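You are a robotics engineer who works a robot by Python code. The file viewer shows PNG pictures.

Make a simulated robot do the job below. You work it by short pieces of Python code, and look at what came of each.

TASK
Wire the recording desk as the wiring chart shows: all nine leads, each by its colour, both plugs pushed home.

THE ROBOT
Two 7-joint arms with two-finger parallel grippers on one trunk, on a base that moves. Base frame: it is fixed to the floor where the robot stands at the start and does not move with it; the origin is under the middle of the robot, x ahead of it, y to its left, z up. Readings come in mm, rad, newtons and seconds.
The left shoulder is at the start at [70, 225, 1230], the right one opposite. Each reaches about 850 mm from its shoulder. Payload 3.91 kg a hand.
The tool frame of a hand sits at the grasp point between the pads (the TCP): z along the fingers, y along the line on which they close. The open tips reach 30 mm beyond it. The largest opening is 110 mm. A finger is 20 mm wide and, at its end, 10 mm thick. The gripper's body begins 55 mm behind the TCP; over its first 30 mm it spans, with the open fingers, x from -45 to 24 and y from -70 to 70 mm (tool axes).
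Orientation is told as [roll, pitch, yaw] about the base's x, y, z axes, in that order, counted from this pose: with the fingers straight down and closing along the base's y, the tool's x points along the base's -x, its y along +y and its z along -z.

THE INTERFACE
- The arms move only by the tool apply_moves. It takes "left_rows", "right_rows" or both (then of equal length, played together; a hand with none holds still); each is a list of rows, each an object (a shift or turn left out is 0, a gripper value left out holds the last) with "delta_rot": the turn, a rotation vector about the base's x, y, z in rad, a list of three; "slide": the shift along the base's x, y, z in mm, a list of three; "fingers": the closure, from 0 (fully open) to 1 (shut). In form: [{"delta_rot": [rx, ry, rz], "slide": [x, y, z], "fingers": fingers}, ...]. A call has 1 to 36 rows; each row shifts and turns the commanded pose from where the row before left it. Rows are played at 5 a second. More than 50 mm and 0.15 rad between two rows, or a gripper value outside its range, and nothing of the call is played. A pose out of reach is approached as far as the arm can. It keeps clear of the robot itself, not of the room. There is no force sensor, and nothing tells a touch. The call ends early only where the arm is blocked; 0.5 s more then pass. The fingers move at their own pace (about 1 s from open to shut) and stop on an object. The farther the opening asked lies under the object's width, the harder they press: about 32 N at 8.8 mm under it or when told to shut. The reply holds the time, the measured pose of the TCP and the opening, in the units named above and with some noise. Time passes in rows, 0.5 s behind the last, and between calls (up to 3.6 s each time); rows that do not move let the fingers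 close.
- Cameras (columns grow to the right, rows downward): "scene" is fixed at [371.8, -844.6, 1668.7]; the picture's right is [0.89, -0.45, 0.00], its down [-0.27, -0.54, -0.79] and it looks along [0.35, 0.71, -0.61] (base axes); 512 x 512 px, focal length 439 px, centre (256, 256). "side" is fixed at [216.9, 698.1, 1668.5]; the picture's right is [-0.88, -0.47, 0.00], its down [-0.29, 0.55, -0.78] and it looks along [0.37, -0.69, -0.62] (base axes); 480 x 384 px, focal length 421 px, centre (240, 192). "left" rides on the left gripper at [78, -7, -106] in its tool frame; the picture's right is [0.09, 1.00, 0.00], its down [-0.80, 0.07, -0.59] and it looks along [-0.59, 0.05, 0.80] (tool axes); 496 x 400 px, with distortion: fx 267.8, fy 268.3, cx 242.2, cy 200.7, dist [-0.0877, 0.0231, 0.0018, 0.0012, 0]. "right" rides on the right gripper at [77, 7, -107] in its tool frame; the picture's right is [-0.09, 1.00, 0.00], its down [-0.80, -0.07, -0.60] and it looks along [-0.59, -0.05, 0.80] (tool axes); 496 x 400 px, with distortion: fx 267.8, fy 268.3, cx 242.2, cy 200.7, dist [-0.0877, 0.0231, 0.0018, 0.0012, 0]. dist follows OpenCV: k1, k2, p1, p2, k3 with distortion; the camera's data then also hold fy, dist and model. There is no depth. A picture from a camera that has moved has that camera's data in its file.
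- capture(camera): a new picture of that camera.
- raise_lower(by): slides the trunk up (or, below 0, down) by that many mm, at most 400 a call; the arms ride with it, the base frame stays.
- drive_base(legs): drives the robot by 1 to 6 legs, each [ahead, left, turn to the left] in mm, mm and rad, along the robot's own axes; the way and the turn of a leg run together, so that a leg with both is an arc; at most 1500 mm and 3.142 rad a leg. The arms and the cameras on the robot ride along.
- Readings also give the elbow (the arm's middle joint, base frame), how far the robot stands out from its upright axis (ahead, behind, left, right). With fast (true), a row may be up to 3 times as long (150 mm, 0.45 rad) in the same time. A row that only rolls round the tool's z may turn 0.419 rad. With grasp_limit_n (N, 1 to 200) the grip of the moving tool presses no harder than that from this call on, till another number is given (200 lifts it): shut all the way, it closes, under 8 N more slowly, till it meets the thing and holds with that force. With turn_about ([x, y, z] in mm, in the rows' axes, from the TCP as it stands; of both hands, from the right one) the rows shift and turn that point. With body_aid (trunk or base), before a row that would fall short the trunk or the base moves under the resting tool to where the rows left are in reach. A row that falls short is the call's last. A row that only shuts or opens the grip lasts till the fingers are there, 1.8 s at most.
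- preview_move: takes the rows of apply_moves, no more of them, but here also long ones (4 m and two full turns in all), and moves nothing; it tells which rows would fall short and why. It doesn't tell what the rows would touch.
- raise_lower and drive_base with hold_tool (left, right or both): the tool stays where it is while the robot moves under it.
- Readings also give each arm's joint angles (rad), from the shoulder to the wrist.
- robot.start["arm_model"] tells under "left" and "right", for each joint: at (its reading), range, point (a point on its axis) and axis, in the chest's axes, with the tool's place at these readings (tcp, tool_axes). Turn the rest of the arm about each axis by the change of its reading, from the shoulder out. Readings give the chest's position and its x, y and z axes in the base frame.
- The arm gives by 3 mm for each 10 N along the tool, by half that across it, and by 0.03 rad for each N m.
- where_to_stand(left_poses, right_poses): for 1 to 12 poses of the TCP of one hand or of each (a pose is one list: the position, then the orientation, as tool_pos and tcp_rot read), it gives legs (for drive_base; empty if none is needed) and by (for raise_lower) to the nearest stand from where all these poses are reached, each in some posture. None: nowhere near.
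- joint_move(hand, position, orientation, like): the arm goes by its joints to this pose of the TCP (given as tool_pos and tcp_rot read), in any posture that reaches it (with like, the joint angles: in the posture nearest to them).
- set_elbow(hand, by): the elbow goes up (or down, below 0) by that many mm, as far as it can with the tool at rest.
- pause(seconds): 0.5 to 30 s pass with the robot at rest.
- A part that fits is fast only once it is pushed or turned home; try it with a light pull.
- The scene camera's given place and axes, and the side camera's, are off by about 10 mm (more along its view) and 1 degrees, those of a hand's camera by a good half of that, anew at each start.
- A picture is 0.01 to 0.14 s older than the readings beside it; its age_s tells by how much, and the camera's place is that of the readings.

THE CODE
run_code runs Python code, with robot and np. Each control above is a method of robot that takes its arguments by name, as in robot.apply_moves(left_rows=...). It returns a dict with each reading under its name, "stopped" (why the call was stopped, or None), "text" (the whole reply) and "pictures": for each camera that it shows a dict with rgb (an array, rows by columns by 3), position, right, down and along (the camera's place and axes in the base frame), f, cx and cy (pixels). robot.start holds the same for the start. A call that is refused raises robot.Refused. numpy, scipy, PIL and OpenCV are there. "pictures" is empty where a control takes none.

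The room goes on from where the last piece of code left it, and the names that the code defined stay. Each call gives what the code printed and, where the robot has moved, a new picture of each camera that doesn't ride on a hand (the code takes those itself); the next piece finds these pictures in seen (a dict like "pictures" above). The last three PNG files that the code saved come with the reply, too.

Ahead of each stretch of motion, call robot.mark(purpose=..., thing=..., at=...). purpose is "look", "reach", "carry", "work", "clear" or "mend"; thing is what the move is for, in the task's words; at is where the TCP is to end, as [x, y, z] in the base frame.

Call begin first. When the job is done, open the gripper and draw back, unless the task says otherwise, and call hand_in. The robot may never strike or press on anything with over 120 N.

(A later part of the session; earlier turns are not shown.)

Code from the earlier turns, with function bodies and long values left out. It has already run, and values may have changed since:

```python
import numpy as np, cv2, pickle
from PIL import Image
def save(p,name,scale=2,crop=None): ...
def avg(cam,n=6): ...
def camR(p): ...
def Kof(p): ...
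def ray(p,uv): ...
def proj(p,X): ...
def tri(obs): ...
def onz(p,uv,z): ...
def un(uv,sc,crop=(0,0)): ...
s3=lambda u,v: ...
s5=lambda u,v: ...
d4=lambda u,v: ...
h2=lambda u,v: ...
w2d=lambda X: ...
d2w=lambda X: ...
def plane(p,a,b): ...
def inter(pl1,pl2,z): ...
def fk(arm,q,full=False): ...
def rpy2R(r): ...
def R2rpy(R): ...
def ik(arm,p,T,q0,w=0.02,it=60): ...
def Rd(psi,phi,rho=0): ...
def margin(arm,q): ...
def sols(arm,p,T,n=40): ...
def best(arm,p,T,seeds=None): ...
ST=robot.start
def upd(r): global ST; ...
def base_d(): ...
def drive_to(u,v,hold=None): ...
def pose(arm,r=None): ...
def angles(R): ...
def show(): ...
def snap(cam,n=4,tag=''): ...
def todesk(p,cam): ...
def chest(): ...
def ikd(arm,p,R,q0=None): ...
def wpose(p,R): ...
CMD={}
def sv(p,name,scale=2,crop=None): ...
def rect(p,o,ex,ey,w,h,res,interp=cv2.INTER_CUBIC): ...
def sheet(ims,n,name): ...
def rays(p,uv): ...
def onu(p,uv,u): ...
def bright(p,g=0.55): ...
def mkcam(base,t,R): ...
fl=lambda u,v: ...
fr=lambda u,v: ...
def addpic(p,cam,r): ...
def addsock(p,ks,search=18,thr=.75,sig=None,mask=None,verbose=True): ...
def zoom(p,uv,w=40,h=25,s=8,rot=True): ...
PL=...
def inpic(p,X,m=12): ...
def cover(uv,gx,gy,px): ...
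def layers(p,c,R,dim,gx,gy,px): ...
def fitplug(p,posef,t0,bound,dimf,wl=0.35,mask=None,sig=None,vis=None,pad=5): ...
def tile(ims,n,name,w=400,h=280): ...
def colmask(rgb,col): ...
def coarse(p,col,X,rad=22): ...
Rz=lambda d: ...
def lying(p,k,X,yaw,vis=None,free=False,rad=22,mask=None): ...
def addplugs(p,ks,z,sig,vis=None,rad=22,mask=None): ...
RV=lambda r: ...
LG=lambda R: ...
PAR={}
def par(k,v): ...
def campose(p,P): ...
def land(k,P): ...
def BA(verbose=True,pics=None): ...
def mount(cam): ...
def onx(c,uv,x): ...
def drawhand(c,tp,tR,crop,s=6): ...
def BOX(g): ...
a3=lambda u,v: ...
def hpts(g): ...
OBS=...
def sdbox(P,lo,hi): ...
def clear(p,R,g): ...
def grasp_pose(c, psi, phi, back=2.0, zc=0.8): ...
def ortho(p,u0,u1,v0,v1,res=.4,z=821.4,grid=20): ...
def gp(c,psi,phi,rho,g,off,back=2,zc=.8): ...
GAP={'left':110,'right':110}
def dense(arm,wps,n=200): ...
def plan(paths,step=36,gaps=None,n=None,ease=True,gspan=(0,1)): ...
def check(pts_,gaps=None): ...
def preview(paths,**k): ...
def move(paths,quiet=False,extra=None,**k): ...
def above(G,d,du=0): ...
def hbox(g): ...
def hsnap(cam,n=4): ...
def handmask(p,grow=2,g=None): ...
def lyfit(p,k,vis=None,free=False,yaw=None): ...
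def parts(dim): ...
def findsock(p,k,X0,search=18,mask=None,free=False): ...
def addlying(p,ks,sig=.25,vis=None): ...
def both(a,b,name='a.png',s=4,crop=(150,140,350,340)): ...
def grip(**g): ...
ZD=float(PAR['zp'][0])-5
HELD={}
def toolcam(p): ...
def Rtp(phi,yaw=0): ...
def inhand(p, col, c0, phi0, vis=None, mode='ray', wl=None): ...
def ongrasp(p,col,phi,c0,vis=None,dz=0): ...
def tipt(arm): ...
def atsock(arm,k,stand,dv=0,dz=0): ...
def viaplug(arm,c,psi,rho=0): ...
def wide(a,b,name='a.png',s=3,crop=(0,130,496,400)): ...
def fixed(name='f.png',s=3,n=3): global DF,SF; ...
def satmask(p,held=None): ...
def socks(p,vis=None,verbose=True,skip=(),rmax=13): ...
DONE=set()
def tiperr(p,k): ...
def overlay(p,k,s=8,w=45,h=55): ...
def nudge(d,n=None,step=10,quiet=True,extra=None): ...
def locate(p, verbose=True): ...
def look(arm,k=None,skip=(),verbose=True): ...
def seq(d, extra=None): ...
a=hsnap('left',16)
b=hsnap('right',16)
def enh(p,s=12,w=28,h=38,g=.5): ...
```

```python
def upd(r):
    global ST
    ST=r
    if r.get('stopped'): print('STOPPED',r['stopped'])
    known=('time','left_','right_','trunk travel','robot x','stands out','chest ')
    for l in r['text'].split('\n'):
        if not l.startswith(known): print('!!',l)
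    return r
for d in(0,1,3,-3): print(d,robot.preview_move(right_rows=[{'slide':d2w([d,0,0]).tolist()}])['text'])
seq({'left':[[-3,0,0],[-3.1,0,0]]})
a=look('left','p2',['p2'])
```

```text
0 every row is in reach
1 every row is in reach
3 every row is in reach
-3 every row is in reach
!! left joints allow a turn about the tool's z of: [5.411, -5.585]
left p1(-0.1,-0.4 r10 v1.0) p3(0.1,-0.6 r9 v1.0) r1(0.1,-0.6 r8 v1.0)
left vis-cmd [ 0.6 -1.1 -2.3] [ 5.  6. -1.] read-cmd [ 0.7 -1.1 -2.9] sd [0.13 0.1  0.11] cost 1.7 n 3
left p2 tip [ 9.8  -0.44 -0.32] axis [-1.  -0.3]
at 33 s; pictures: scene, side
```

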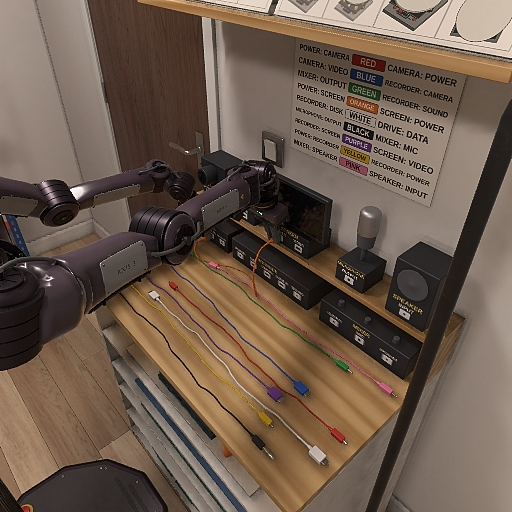

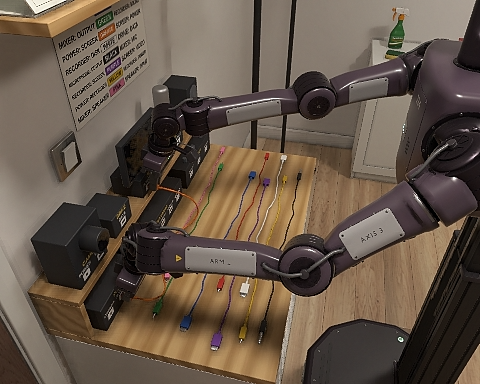

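```python
for d in(4,5,6,8,12): print(d,robot.preview_move(right_rows=[{'slide':d2w([d,0,0]).tolist()}])['text'])
seq({'left':[[-1.7,0,0]]})
a=look('left','p2',['p2']);b=look('right','scr_pow',['scr_pow']);show()
```

```text
4 right hand would fall short: row 1 (row 1: the arm is stretched; short by 3.0 mm and 0.0 rad; the last pose is in reach with the trunk moved by -50.0 mm; with body_aid the robot looks for a place from which the rows are in reach)
5 right hand would fall short: row 1 (row 1: the arm is stretched; short by 5.0 mm and 0.0 rad; the last pose is in reach with the trunk moved by -50.0 mm; with body_aid the robot looks for a place from which the rows are in reach)
6 right hand would fall short: row 1 (row 1: the arm is stretched; short by 6.0 mm and 0.0 rad; the last pose is in reach with the trunk moved by -50.0 mm; with body_aid the robot looks for a place from which the rows are in reach)
8 right hand would fall short: row 1 (row 1: the arm is stretched; short by 7.0 mm and 0.0 rad; the last pose is in reach with the trunk moved by -50.0 mm; with body_aid the robot looks for a place from which the rows are in reach)
12 right hand would fall short: row 1 (row 1: the arm is stretched; short by 12.0 mm and 0.0 rad; no clear posture reaches the last pose from here; it does with the base 100.0 mm ahead and 0.0 to the left; it does with the tool turned by [0.436, -0.262, 0.105] rad about the base axes; with body_aid the robot looks for a place from which the rows are in reach)
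!! left joints allow a turn about the tool's z of: [5.411, -5.585]
left p1(0.2,0.5 r10 v1.0) p3(0.9,0.5 r10 v1.0) r1(1.3,0.6 r9 v1.0)
left vis-cmd [ 2.1 -1.1 -2.4] [3. 1. 0.] read-cmd [ 2.8 -0.5 -2.5] sd [0.13 0.11 0.12] cost 3.2 n 3
left p2 tip [ 9.79 -0.41 -0.29] axis [-1.  -0.1]
right drive(0.8,-0.1 r6 v1.0) scr_vid(1.2,0.0 r6 v1.0) r1(0.7,0.2 r6 v1.0) r2(0.7,0.2 r7 v1.0) r3(0.9,0.4 r8 v1.0) r4(1.1,0.5 r8 v1.0) r5(1.5,0.9 r6 v1.0)
right vis-cmd [-6.6 -1.4 -0.3] [-7. 11. -7.] read-cmd [-6.3 -0.5 -0.6] sd [0.1  0.13 0.08] cost 3.9 n 7
right scr_pow tip [10.4   0.02 -0.59] axis [-0.  -0.6]
left [786.5  65.9 877.6] [ 0.06 19.94  0.11] gap 12.0 q [ 0.84  0.34 -0.37  0.77 -0.87 -0.96  0.97] elb [ 383.  105. 1112.]
right [ 823.6 -208.1  997.3] [-0.33 15.3  -0.44] gap 12.0 q [ 1.28 -0.34 -0.22  0.21 -0.01 -1.25  0.4 ] elb [ 434. -336. 1228.]
t 33.8 chest [  94. -210. 1290.]
at 34 s; pictures: scene, side
```

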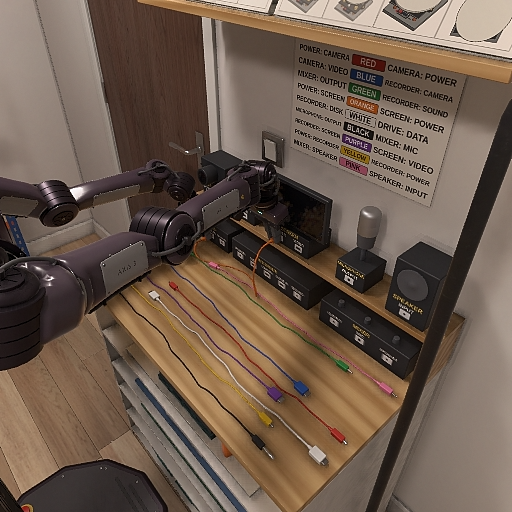

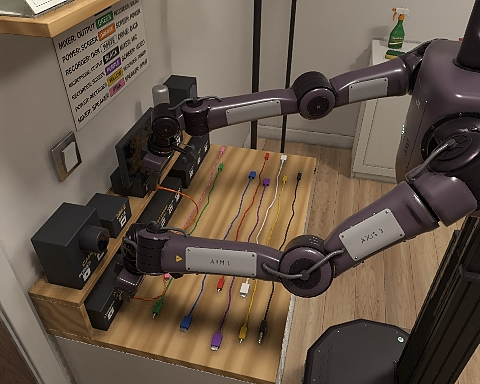

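```python
Image.fromarray(np.hstack([enh(a),enh(b)])).save('a.png')
CMD['right']=(CMD['right'][0]-[5,0,0],CMD['right'][1])
r=upd(robot.apply_moves(left_rows=[{'slide':d2w([1.8,0,0]).tolist()},{'fingers':1-26/110},{},{}],right_rows=[{'slide':d2w([-2,0,0]).tolist()},{'slide':d2w([-2,0,0]).tolist()},{},{}]))
CMD['left']=(CMD['left'][0]+[1.8,0,0],CMD['left'][1]);CMD['right']=(CMD['right'][0]+[-4,0,0],CMD['right'][1]);GAP['left']=26
a=look('left','p2',['p2']);b=look('right','scr_pow',['scr_pow']);show()
Image.fromarray(np.hstack([enh(a),enh(b)])).save('b.png')
```

```text
!! left joints allow a turn about the tool's z of: [5.411, -5.585]
!! right joints allow a turn about the tool's z of: [0.175, -3.665]
left p1(-0.4,-0.7 r8 v0.9) p3(0.1,-0.6 r8 v1.0) r1(0.0,-0.4 r8 v1.0)
left vis-cmd [0.2 0.6 0.1] [3. 2. 2.] read-cmd [ 0.5  0.5 -0.8] sd [0.14 0.11 0.12] cost 6.4 n 3
left p2 tip [9.57 1.35 2.15] axis [-0.9 -0.1]
right drive(0.9,-0.7 r6 v1.0) scr_vid(0.9,-0.8 r6 v1.0) r1(0.8,-0.6 r7 v1.0) r2(0.8,-0.6 r8 v1.0) r3(0.9,-0.6 r9 v1.0) r4(0.9,-0.7 r7 v1.0) r5(1.1,-0.5 r7 v1.0)
right vis-cmd [ 1.9 -1.7 -0.7] [-3. -4. -6.] read-cmd [ 1.9 -0.9 -1.5] sd [0.1  0.12 0.08] cost 3.8 n 7
right scr_pow tip [10.3  -0.03 -0.45] axis [0.1 0.2]
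left [787.1  67.2 880. ] [ 0.18 19.82  0.11] gap 25.9 q [ 0.83  0.35 -0.36  0.79 -0.89 -0.97  0.98] elb [ 383.  105. 1110.]
right [ 823.2 -208.3  996.9] [-0.25 16.16 -0.17] gap 12.0 q [ 1.17 -0.31 -0.25  0.4  -0.01 -1.32  0.4 ] elb [ 427. -343. 1197.]
t 35.5 chest [  96. -211. 1290.]
at 36 s; pictures: scene, side, a.png, b.png
```

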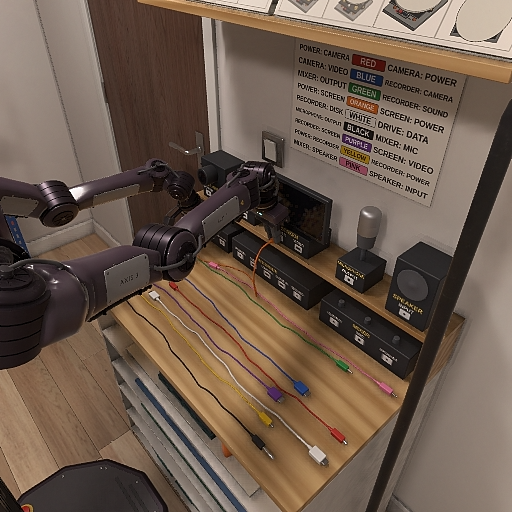

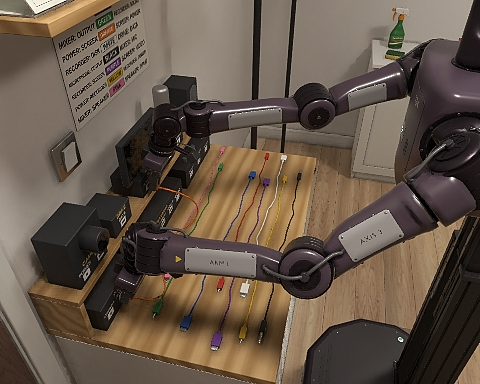

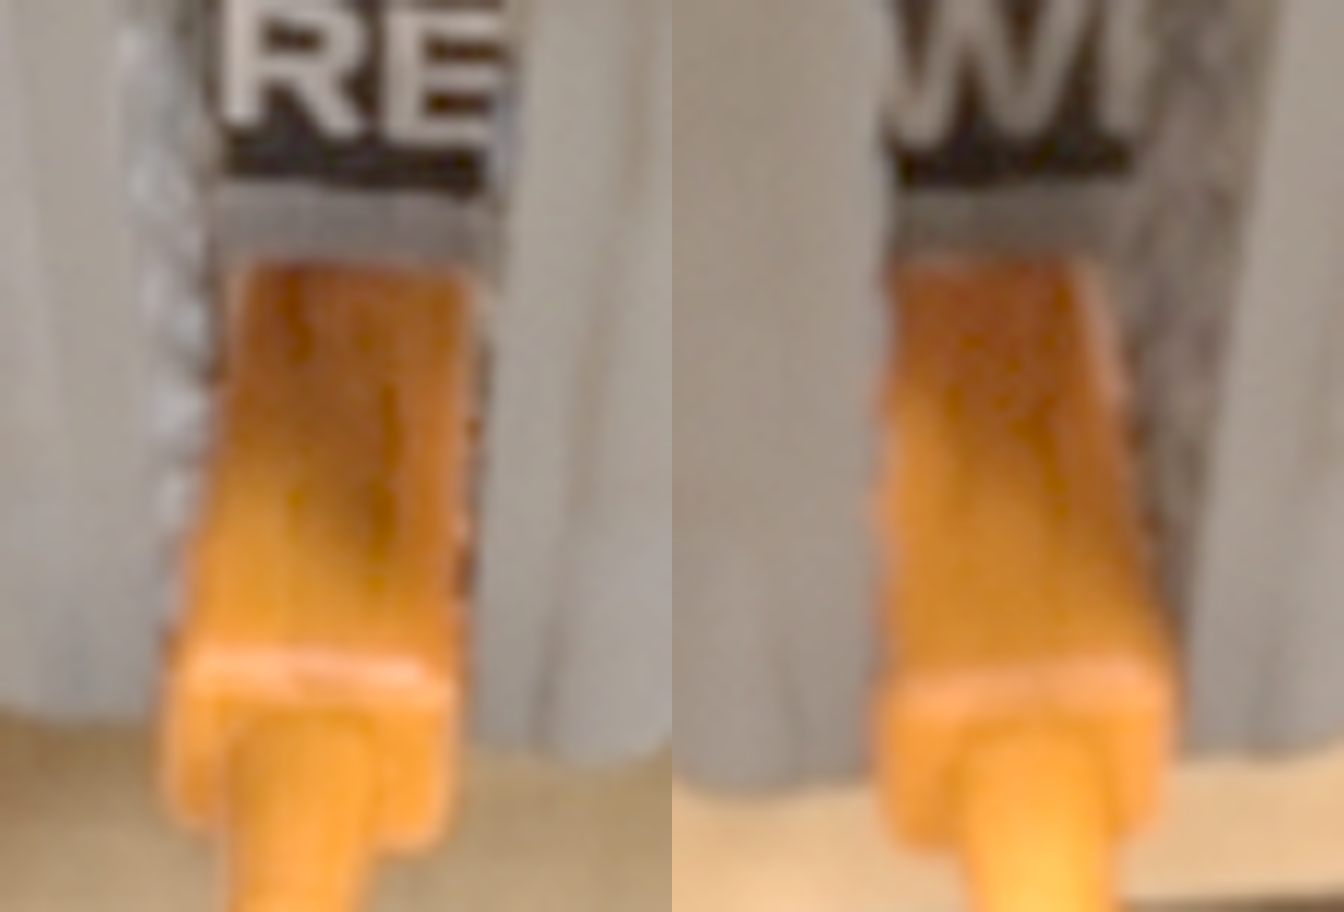

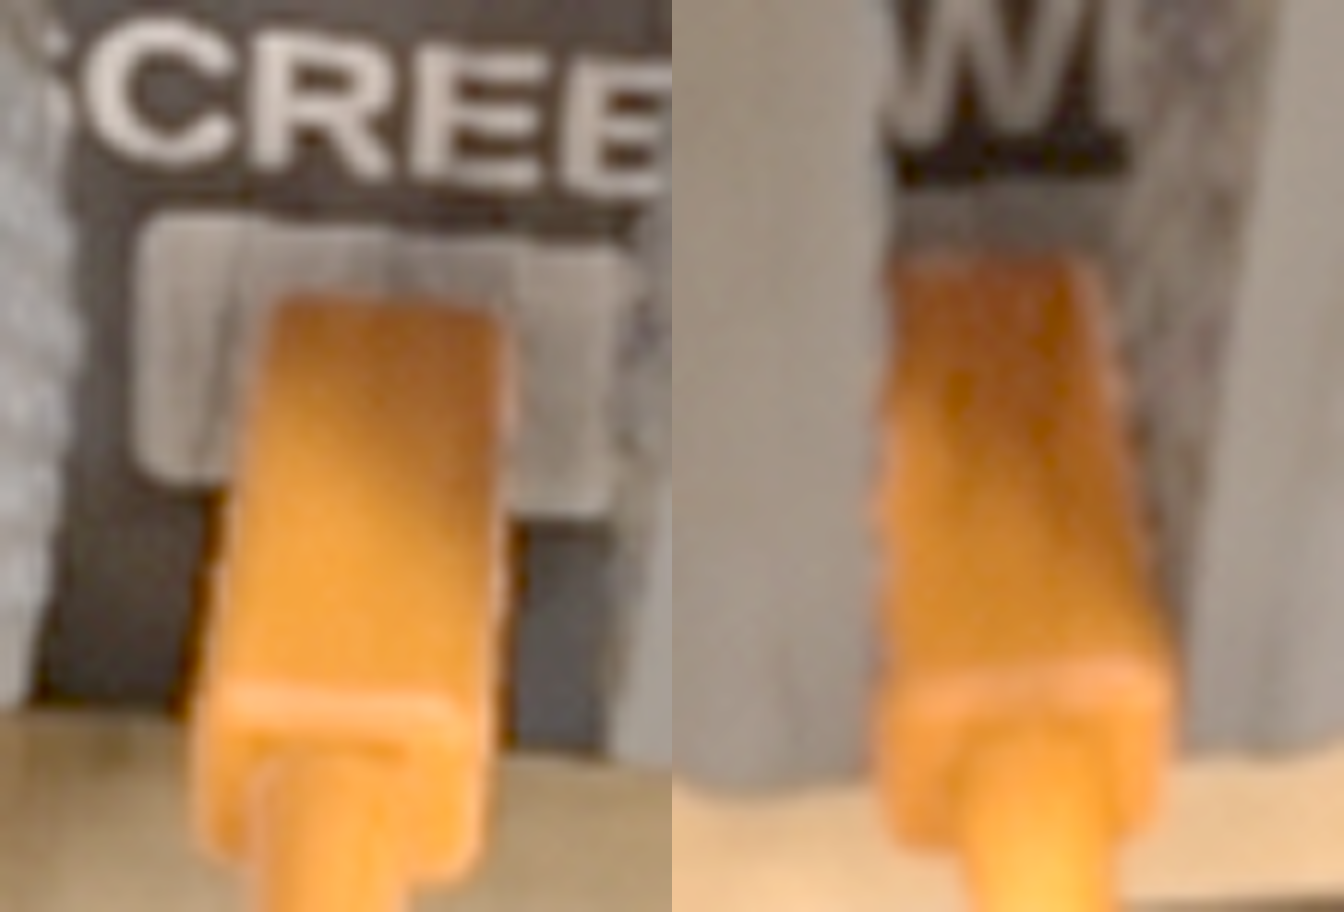

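```python
DONE|={'p2','scr_pow'};HELD.clear()
def armpts(arm,q):
    c,C=chest();p,T,P,Ax=fk(arm,q,True);P=P@C.T+c
    return P
def release(arms,g=26,ease=None):
    rows={}
    for arm in arms:
        d=np.array((ease or {}).get(arm,[0,0,0]),float);CMD[arm]=(CMD[arm][0]+d,CMD[arm][1]);gg=g[arm] if isinstance(g,dict) else g;GAP[arm]=gg
        rows[arm+'_rows']=[{'slide':d2w(d).tolist(),'fingers':1-gg/110},{},{}];HELD.pop(arm,None)
    upd(robot.apply_moves(**rows))
    for arm in arms: print(arm,'gap',ST[arm+'_finger_gap'])
def upd(r):
    global ST
    ST=r
    if r.get('stopped'): print('STOPPED',r['stopped'])
    known=('time','left_','right_','trunk travel','robot x','stands out','chest ','left joints allow','right joints allow')
    for l in r['text'].split('\n'):
        if not l.startswith(known): print('!!',l)
    return r
def resync(thr=0):
    for arm in('left','right'):
        p,R=pose(arm)
        if np.linalg.norm(p-CMD[arm][0])>thr: CMD[arm]=(p,R)
def drive_v(v,u=90):
    c0,C0=chest();before={a_:pose(a_) for a_ in CMD};x0=np.array(ST['robot x, y, heading'])
    drive_to(u,v);resync()
GLp=grasp_pose(PAR['p_pinkL'],72,28,back=2,zc=0);GRp=grasp_pose(PAR['p_pinkR'],-72,28,back=2,zc=0)
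print(clear(*GLp,26),clear(*GRp,24))
robot.mark(purpose='clear',thing='orange lead',at=d2w([700,-480,960]).tolist())
release(['right'],26,{'right':[2.5,0,0]})
sh=np.array([0,128,0])
paths={'left':[above(CMD['left'],35),(GLp[0]+sh+[-45,-10,95],GLp[1])],'right':[above(CMD['right'],35),(np.array([745,-320,1030]),Rd(-25,24)),(GRp[0]+sh+[-45,10,95],GRp[1])]}
rows,pts_=plan(paths);check(pts_);print(robot.preview_move(**rows)['text'])
```

```text
{'fing': (np.float64(29.9), 'lowdev'), 'body': (np.float64(14.1), 'lowdev'), 'tipz': np.float64(0.0), 'bodyz': np.float64(66.2)} {'fing': (np.float64(29.1), 'lowdev'), 'body': (np.float64(12.5), 'lowdev'), 'tipz': np.float64(0.0), 'bodyz': np.float64(66.2)}
right gap 26.0
left 15 fing (np.float64(10.0), 'lowdev') body (np.float64(25.6), 'lens') tipz 27.9 bodyz 102.0
right 15 fing (np.float64(9.0), 'scrbase') body (np.float64(11.2), 'screen') tipz 95.0 bodyz 161.2
every row is in reach
at 37 s; pictures: scene, side
```

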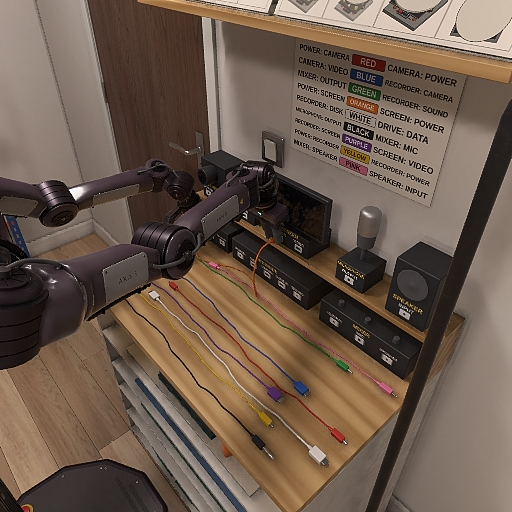

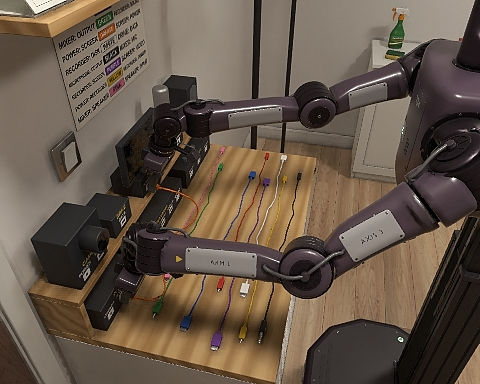

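```python
move(paths)
robot.mark(purpose='reach',thing='pink lead',at=d2w(GLp[0]).tolist())
drive_v(-342);show()
a=look('left');b=look('right');wide(a,b);fixed()
```

```text
left rows 15 at [712.4  67.1 946.2] err [ 0.6  0.7 -1.4] [0. 4. 4.] gap 25.9 q [ 0.63  0.25 -0.3   1.26 -0.57 -1.77  1.94] t 41.4
right rows 15 at [ 716.  -496.2  947.7] err [2.5 1.2 0.1] [-6.  1.  2.] gap 26.0 q [ 0.67  0.31 -0.6   1.25  0.5  -1.75  1.1 ] t 41.4
base (array([  88.235, -337.539]), 0.262)
left [710.1 -55.6 946.8] [72.73 28.02  0.2 ] gap 25.9 q [ 0.63  0.25 -0.3   1.26 -0.57 -1.77  1.94] elb [ 344.  -44. 1069.]
right [ 718.1 -619.2  946.9] [-71.34  28.02  -0.05] gap 26.0 q [ 0.67  0.31 -0.6   1.25  0.5  -1.75  1.1 ] elb [ 350. -644. 1072.]
t 43.2 chest [  94. -339. 1291.]
left p3(-0.4,0.6 r6 v1.0) r1(0.1,0.6 r9 v1.0)
left vis-cmd [-0.7 -0.7  0.5] [ 1. -0. -0.] read-cmd [-0.1 -0.2  0.4] sd [0.31 0.24 0.35] cost 1.7 n 2
right spk(-0.1,0.2 r7 v0.6) m3(-0.4,-0.1 r5 v1.0)
right vis-cmd [-0.9  0.6 -0.2] [ 0. -1. -0.] read-cmd [-1.1  0.5  0.1] sd [0.21 0.21 0.18] cost 1.1 n 2
at 43 s; pictures: scene, side, a.png, f.png
```

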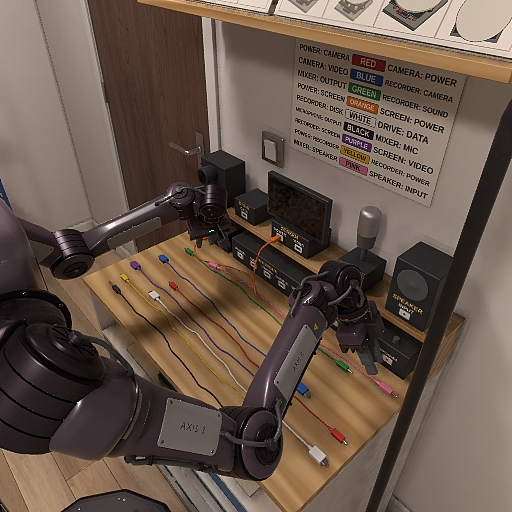

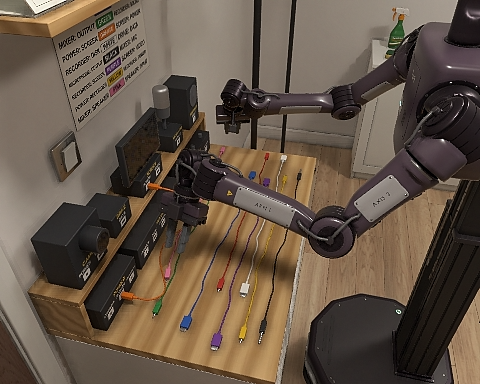

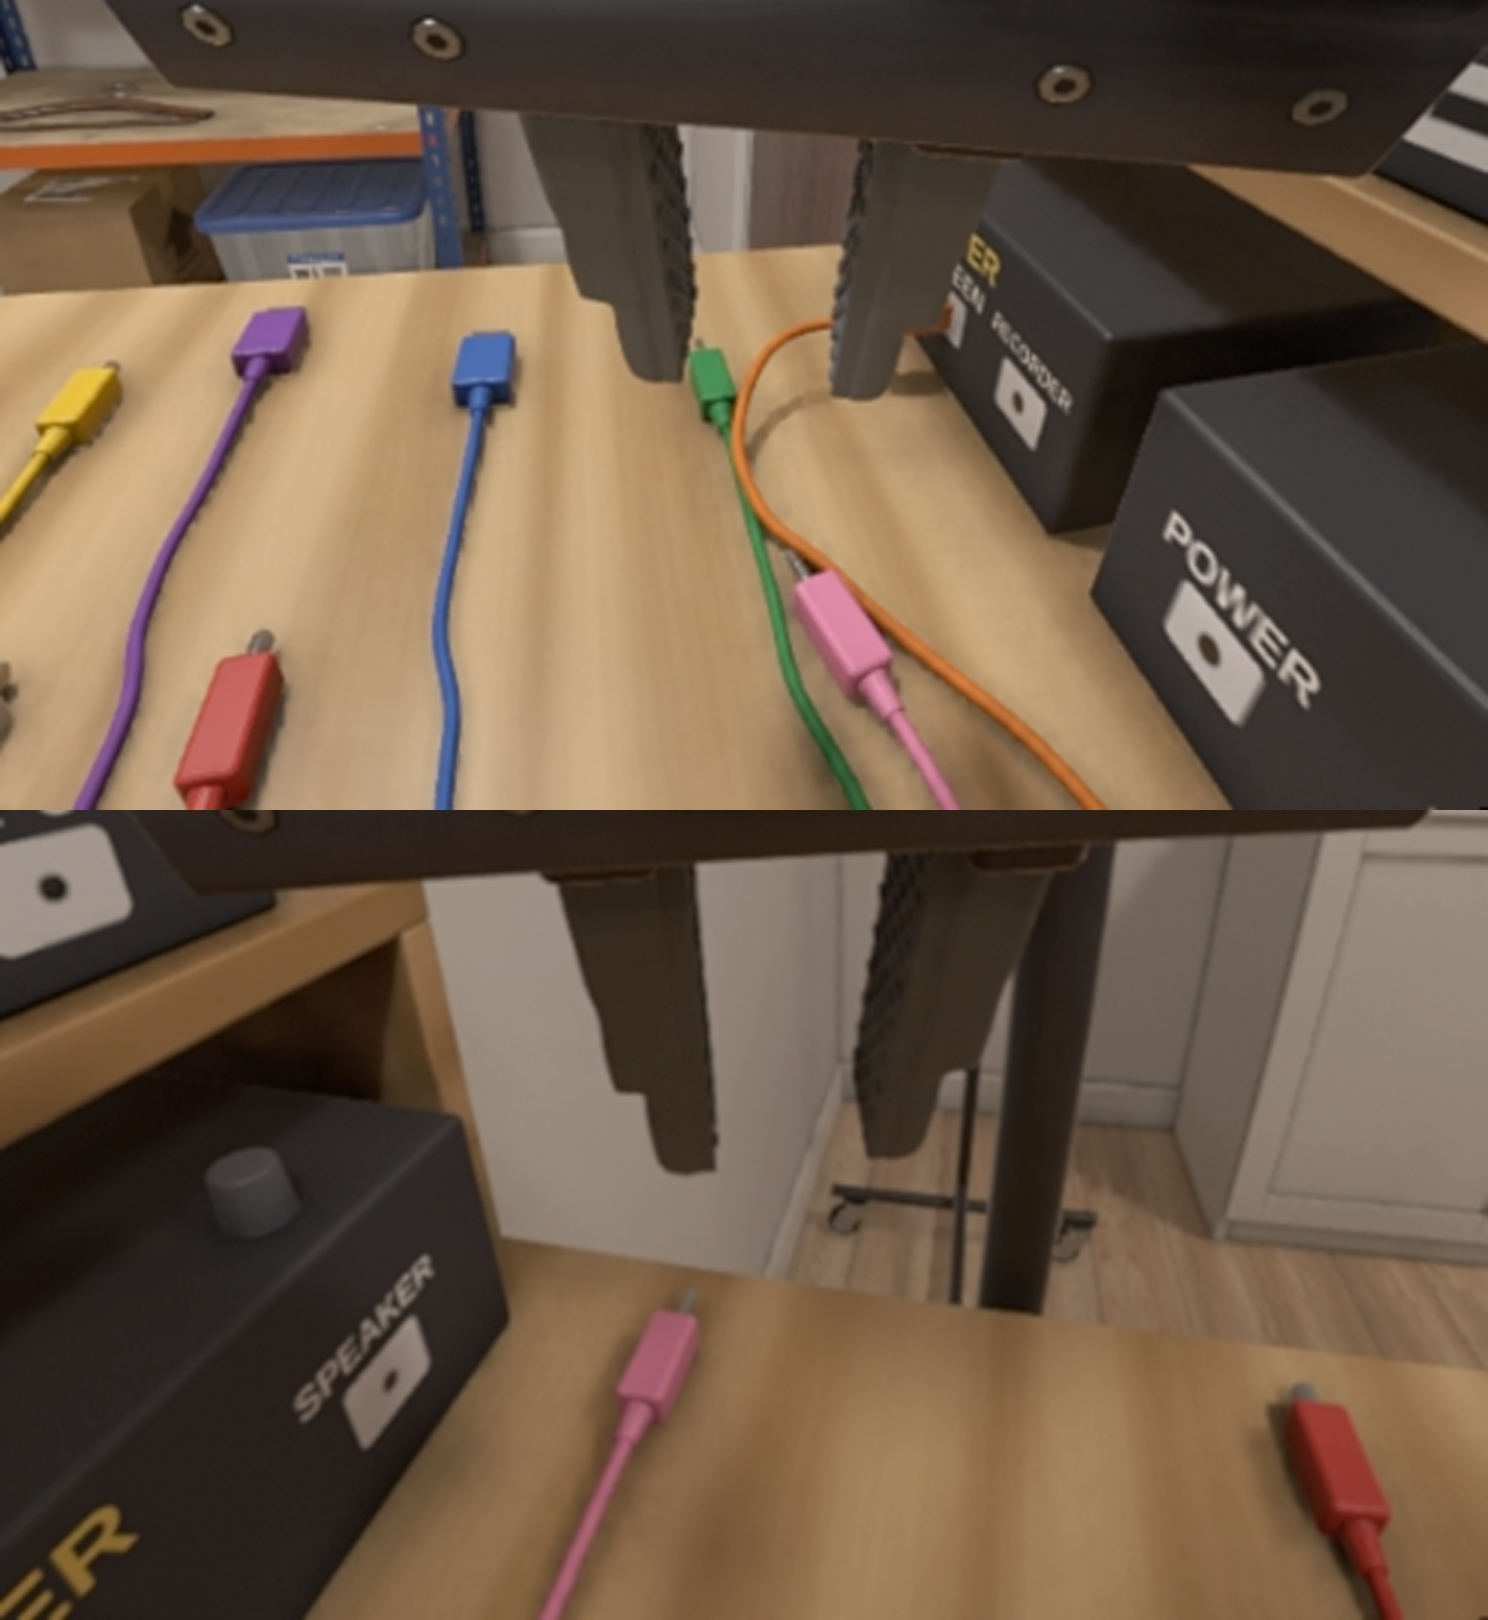

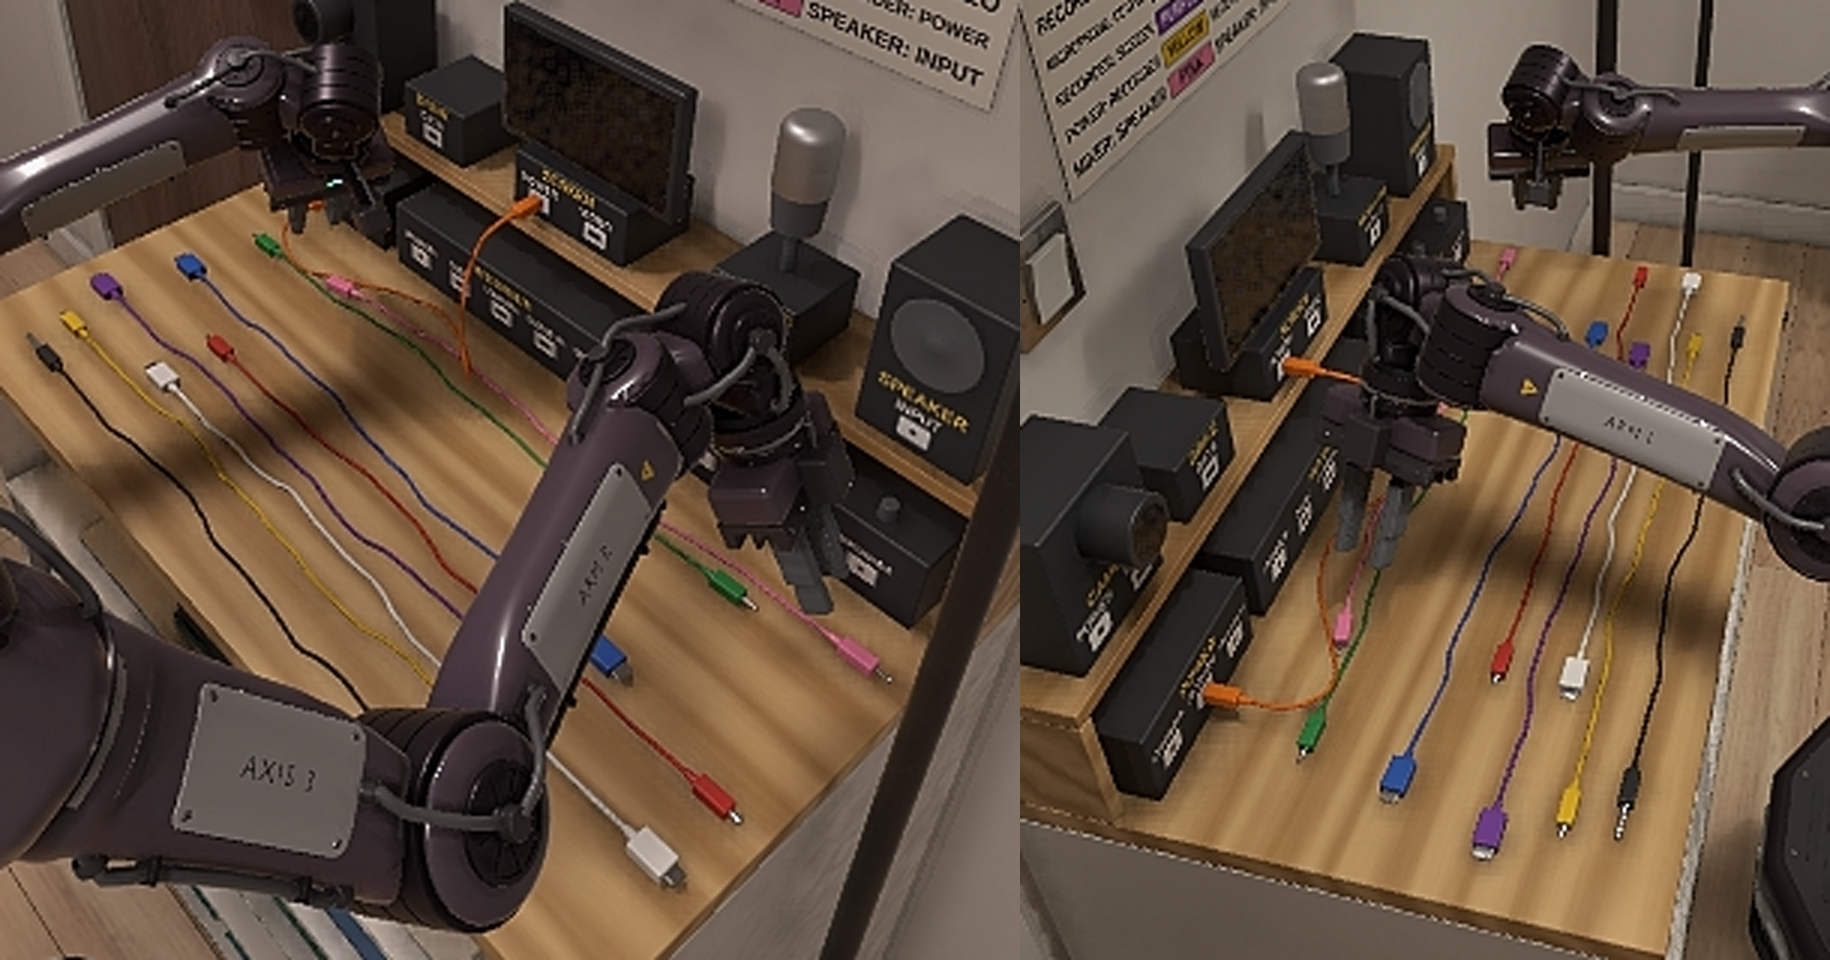

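```python
vis=[]
oL=lying(a,'pinkL',[750,-39,PAR['zp'][0]],98,vis,rad=15,mask=handmask(a));oR=lyfit(b,'pinkR',vis);print(oL,oR)
print(lyfit(a,'greenL',vis),land('greenL',PAR))
tile(vis,3,'b.png',300,300)
Image.fromarray(np.vstack([ortho(a,690,820,-110,130,.2,ZD+2),ortho(DF,690,820,-110,130,.2,ZD+2)])).save('a.png')
```

```text
(array([739.873, -40.378, 826.594]), array([104.604]), np.float64(9.207517659961606)) (array([ 763.041, -648.217,  826.594]), array([-89.717]), np.float64(2.3517233420159918))
(array([724.763,  66.151, 826.594]), array([89.296]), np.float64(7.694028414974082)) [724.865  66.278 826.594]
at 43 s; pictures: b.png, a.png
```

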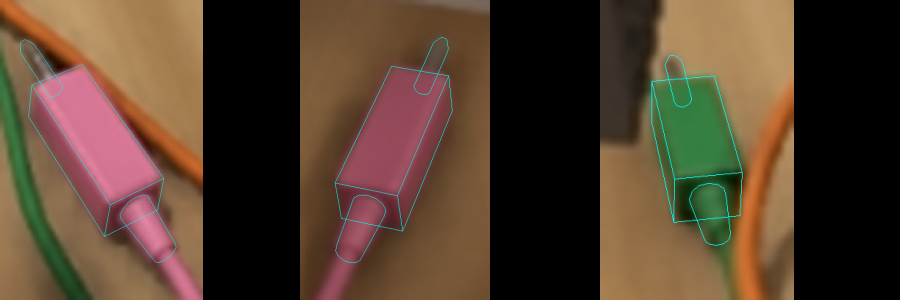

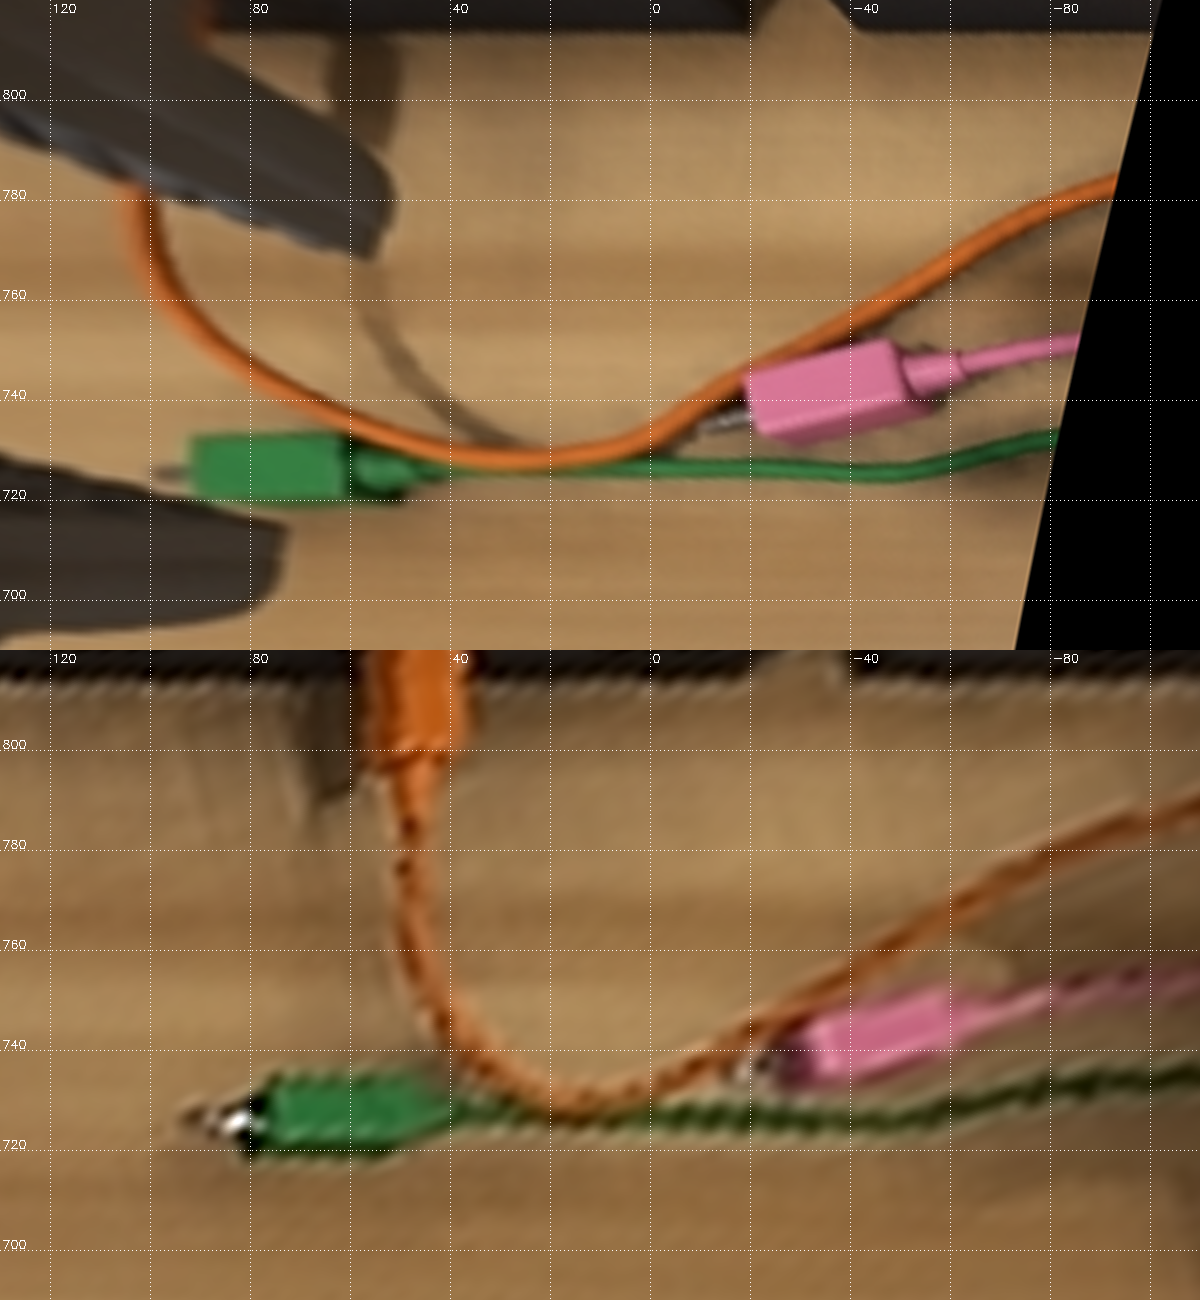

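```python
PAR['p_pinkL0']=PAR['p_pinkL'].copy()
LOC={k:(PAR['p_'+k].copy(),90. if k[-1]=='L' else -90.) for k in PL}
LOC['pinkL']=(oL[0][:2],oL[1][0]);LOC['pinkR']=((oR[0][:2]+PAR['p_pinkR'])/2,-89.7)
del PAR['p_pinkL0']
OBS['lowdev']=([814,-655,810],[930,150,896]);OBS['shelf']=([839,-680,935],[960,178,951])
ZD=float(PAR['zp'][0])-5
GLp=grasp_pose(LOC['pinkL'][0],101,25,back=3,zc=0);GRp=grasp_pose(LOC['pinkR'][0],-73,28,back=1.5,zc=0)
print(clear(*GLp,17),clear(*GRp,25))
def over(G,h,du=0): return (G[0]+[du,0,h],G[1])
paths={'left':[over(GLp,50,-8),over(GLp,14)],'right':[over(GRp,50,-10),over(GRp,14)]}
rows,pts_=plan({k:v+[G] for (k,v),G in zip(paths.items(),(GLp,GRp))});check(pts_);print(robot.preview_move(**rows)['text'])
```

```text
{'fing': (np.float64(41.0), 'lowdev'), 'body': (np.float64(7.0), 'lowdev'), 'tipz': np.float64(0.0), 'bodyz': np.float64(70.2)} {'fing': (np.float64(26.1), 'lowdev'), 'body': (np.float64(9.0), 'lowdev'), 'tipz': np.float64(0.0), 'bodyz': np.float64(66.2)}
left 7 fing (np.float64(36.6), 'lowdev') body (np.float64(7.0), 'lowdev') tipz -0.0 bodyz 70.2
right 7 fing (np.float64(25.6), 'lowdev') body (np.float64(9.0), 'lowdev') tipz 0.0 bodyz 66.2
every row is in reach
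at 43 s; pictures: scene, side
```

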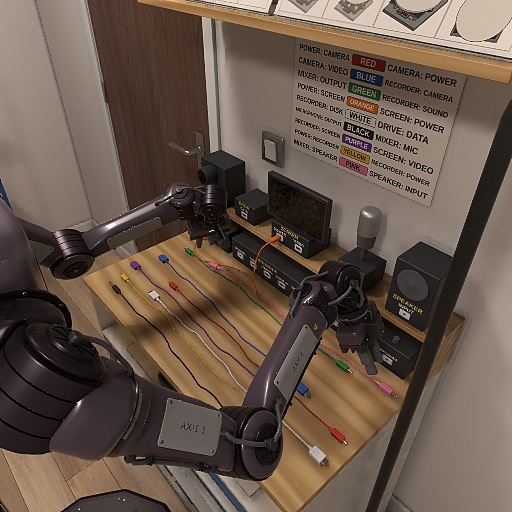

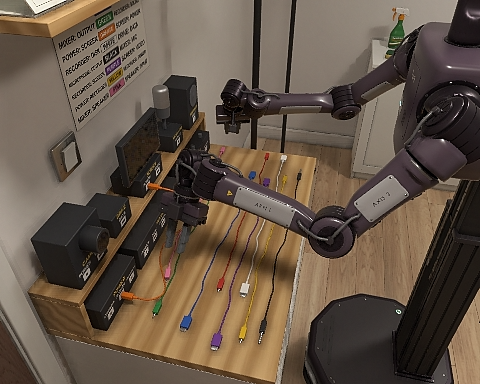

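```python
move(paths,gaps={'left':17,'right':25},step=26)
def aim(arm,k,psi_off,phi,back=2.,vis=None,useloc=False):
    p=look(arm);X=[*LOC[k][0],PAR['zp'][0]]
    o=lying(p,k,X,LOC[k][1],vis,rad=0,mask=handmask(p));print(k,'moved',(o[0]-X).round(1),'yaw',o[1].round(1),'rms',round(o[2],1))
    psi=angles(CMD[arm][1])[0] if psi_off is None else o[1][0]+psi_off
    G=grasp_pose(o[0],psi,phi,back,0);err=p['vp']-CMD[arm][0]
    LOC[k]=(o[0][:2],o[1][0]);return p,(G[0]-err,G[1])
vis=[]
a,GL=aim('left','pinkL',None,25,3,vis);b,GR=aim('right','pinkR',None,28,1.5,vis)
print(GL[0]-CMD['left'][0],GR[0]-CMD['right'][0]);both(a,b)
```

```text
left rows 9 at [742.7 -51.4 867.2] err [0.2 2.2 0.2] [2. 0. 2.] gap 16.8 q [ 0.92  0.12 -0.44  0.55 -0.22 -1.55  2.13] t 46.2
right rows 9 at [ 757.3 -633.6  868.1] err [-1.8  2.2  1.3] [-2. -1.  2.] gap 26.0 q [ 0.76  0.14 -0.5   0.78  0.43 -1.42  1.14] t 46.2
left r1(0.9,-0.6 r10 v1.0)
left vis-cmd [0.8 2.1 0.5] [2. 0. 1.] read-cmd [0.5 2.3 0.6] sd [0.26 0.45 0.49] cost 0.4 n 1
pinkL moved [0.7 0.2 0. ] yaw [103.5] rms 9.5
right m3(-1.2,-0.9 r8 v1.0)
right vis-cmd [-1.1  2.3  1.5] [-3. -1.  2.] read-cmd [-1.8  1.9  1.3] sd [0.4  0.45 0.38] cost 1.4 n 1
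pinkR moved [ 0.1 -0.1  0. ] yaw [-89.4] rms 4.0
[ -0.144  -1.806 -14.526] [  1.196  -2.394 -15.541]
at 46 s; pictures: scene, side, a.png
```

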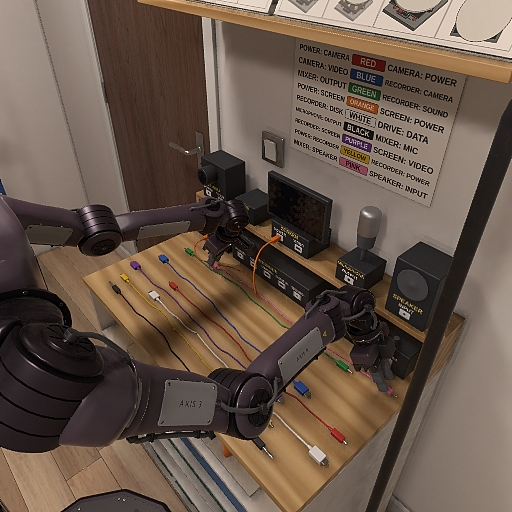

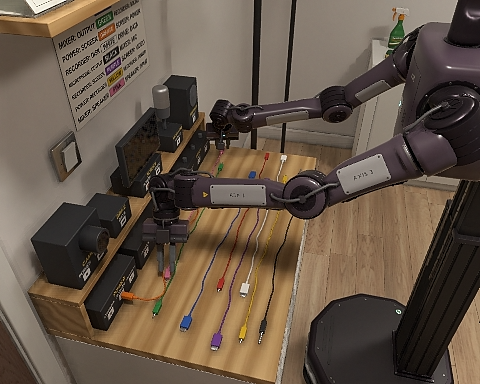

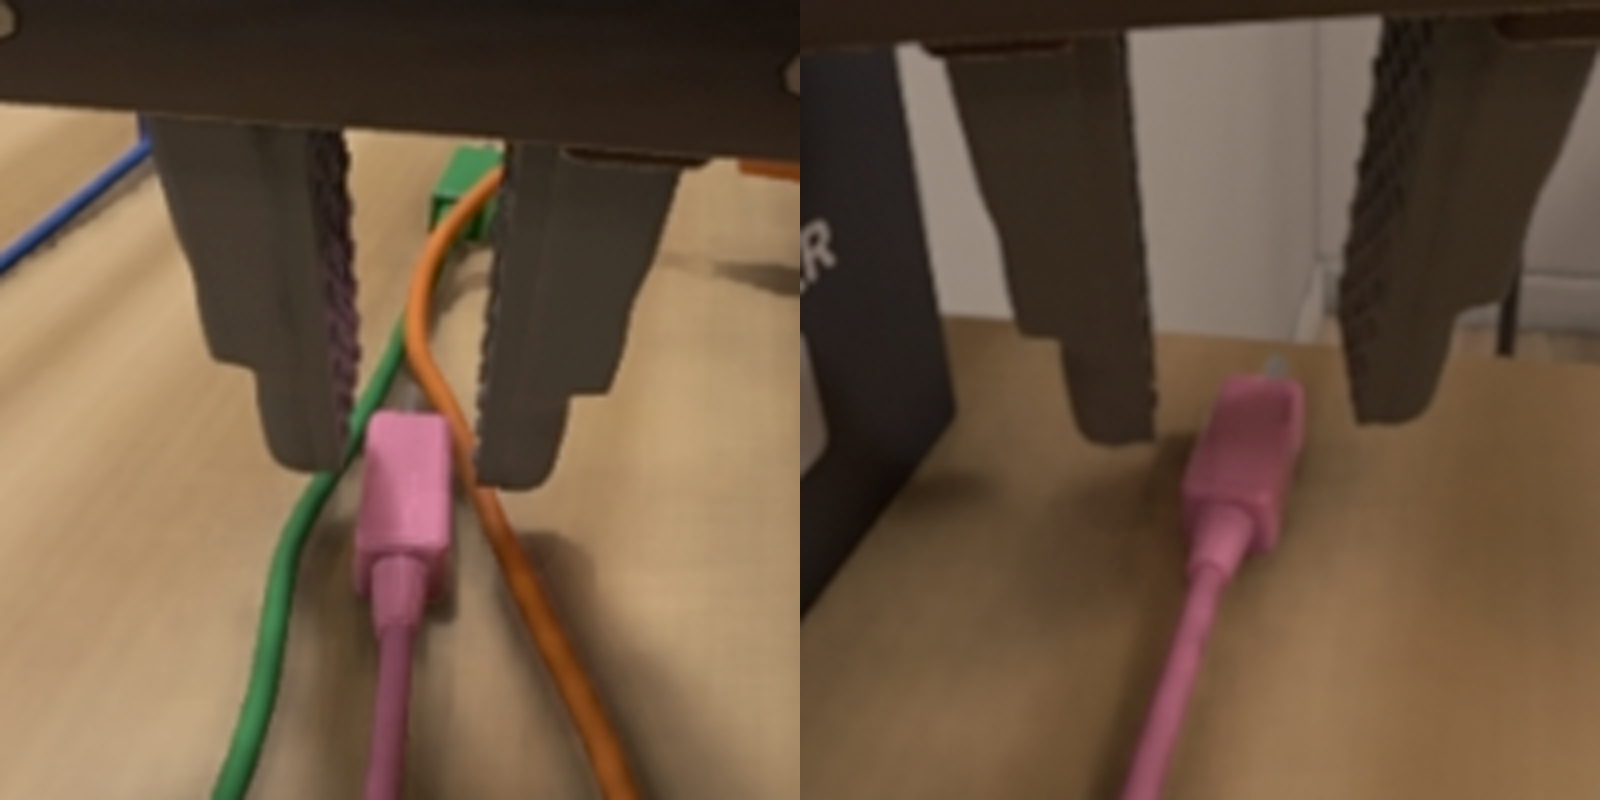

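```python
move({'left':[GL],'right':[GR]},n=4,ease=False)
a1=look('left');b1=look('right');both(a1,b1)
for p in(a1,b1): print(clear(p['vp'],p['vR'],p['gap']))
```

```text
left rows 4 at [741.4 -53.2 854.4] err [-0.9  2.2  1.9] [3. 2. 3.] gap 16.9 q [ 0.94  0.1  -0.46  0.47 -0.19 -1.5   2.12] t 47.5
right rows 4 at [ 757.8 -637.1  852.4] err [-2.4  1.1  1.2] [-1. -1.  3.] gap 26.0 q [ 0.77  0.12 -0.48  0.7   0.41 -1.36  1.16] t 47.5
left r1(0.2,-0.1 r12 v1.0)
left vis-cmd [-0.3  2.   2. ] [4. 2. 2.] read-cmd [-0.3  2.   2. ] sd [0.28 0.48 0.45] cost 0.0 n 1
right m3(-0.8,-0.3 r9 v1.0)
right vis-cmd [-2.3  1.9  1.1] [-2. -1.  3.] read-cmd [-2.7  1.6  1.1] sd [0.43 0.46 0.33] cost 0.6 n 1
{'fing': (np.float64(41.5), 'lowdev'), 'body': (np.float64(7.4), 'lowdev'), 'tipz': np.float64(1.5), 'bodyz': np.float64(71.4)}
{'fing': (np.float64(26.8), 'lowdev'), 'body': (np.float64(10.0), 'lowdev'), 'tipz': np.float64(-0.5), 'bodyz': np.float64(65.5)}
at 47 s; pictures: scene, side, a.png
```

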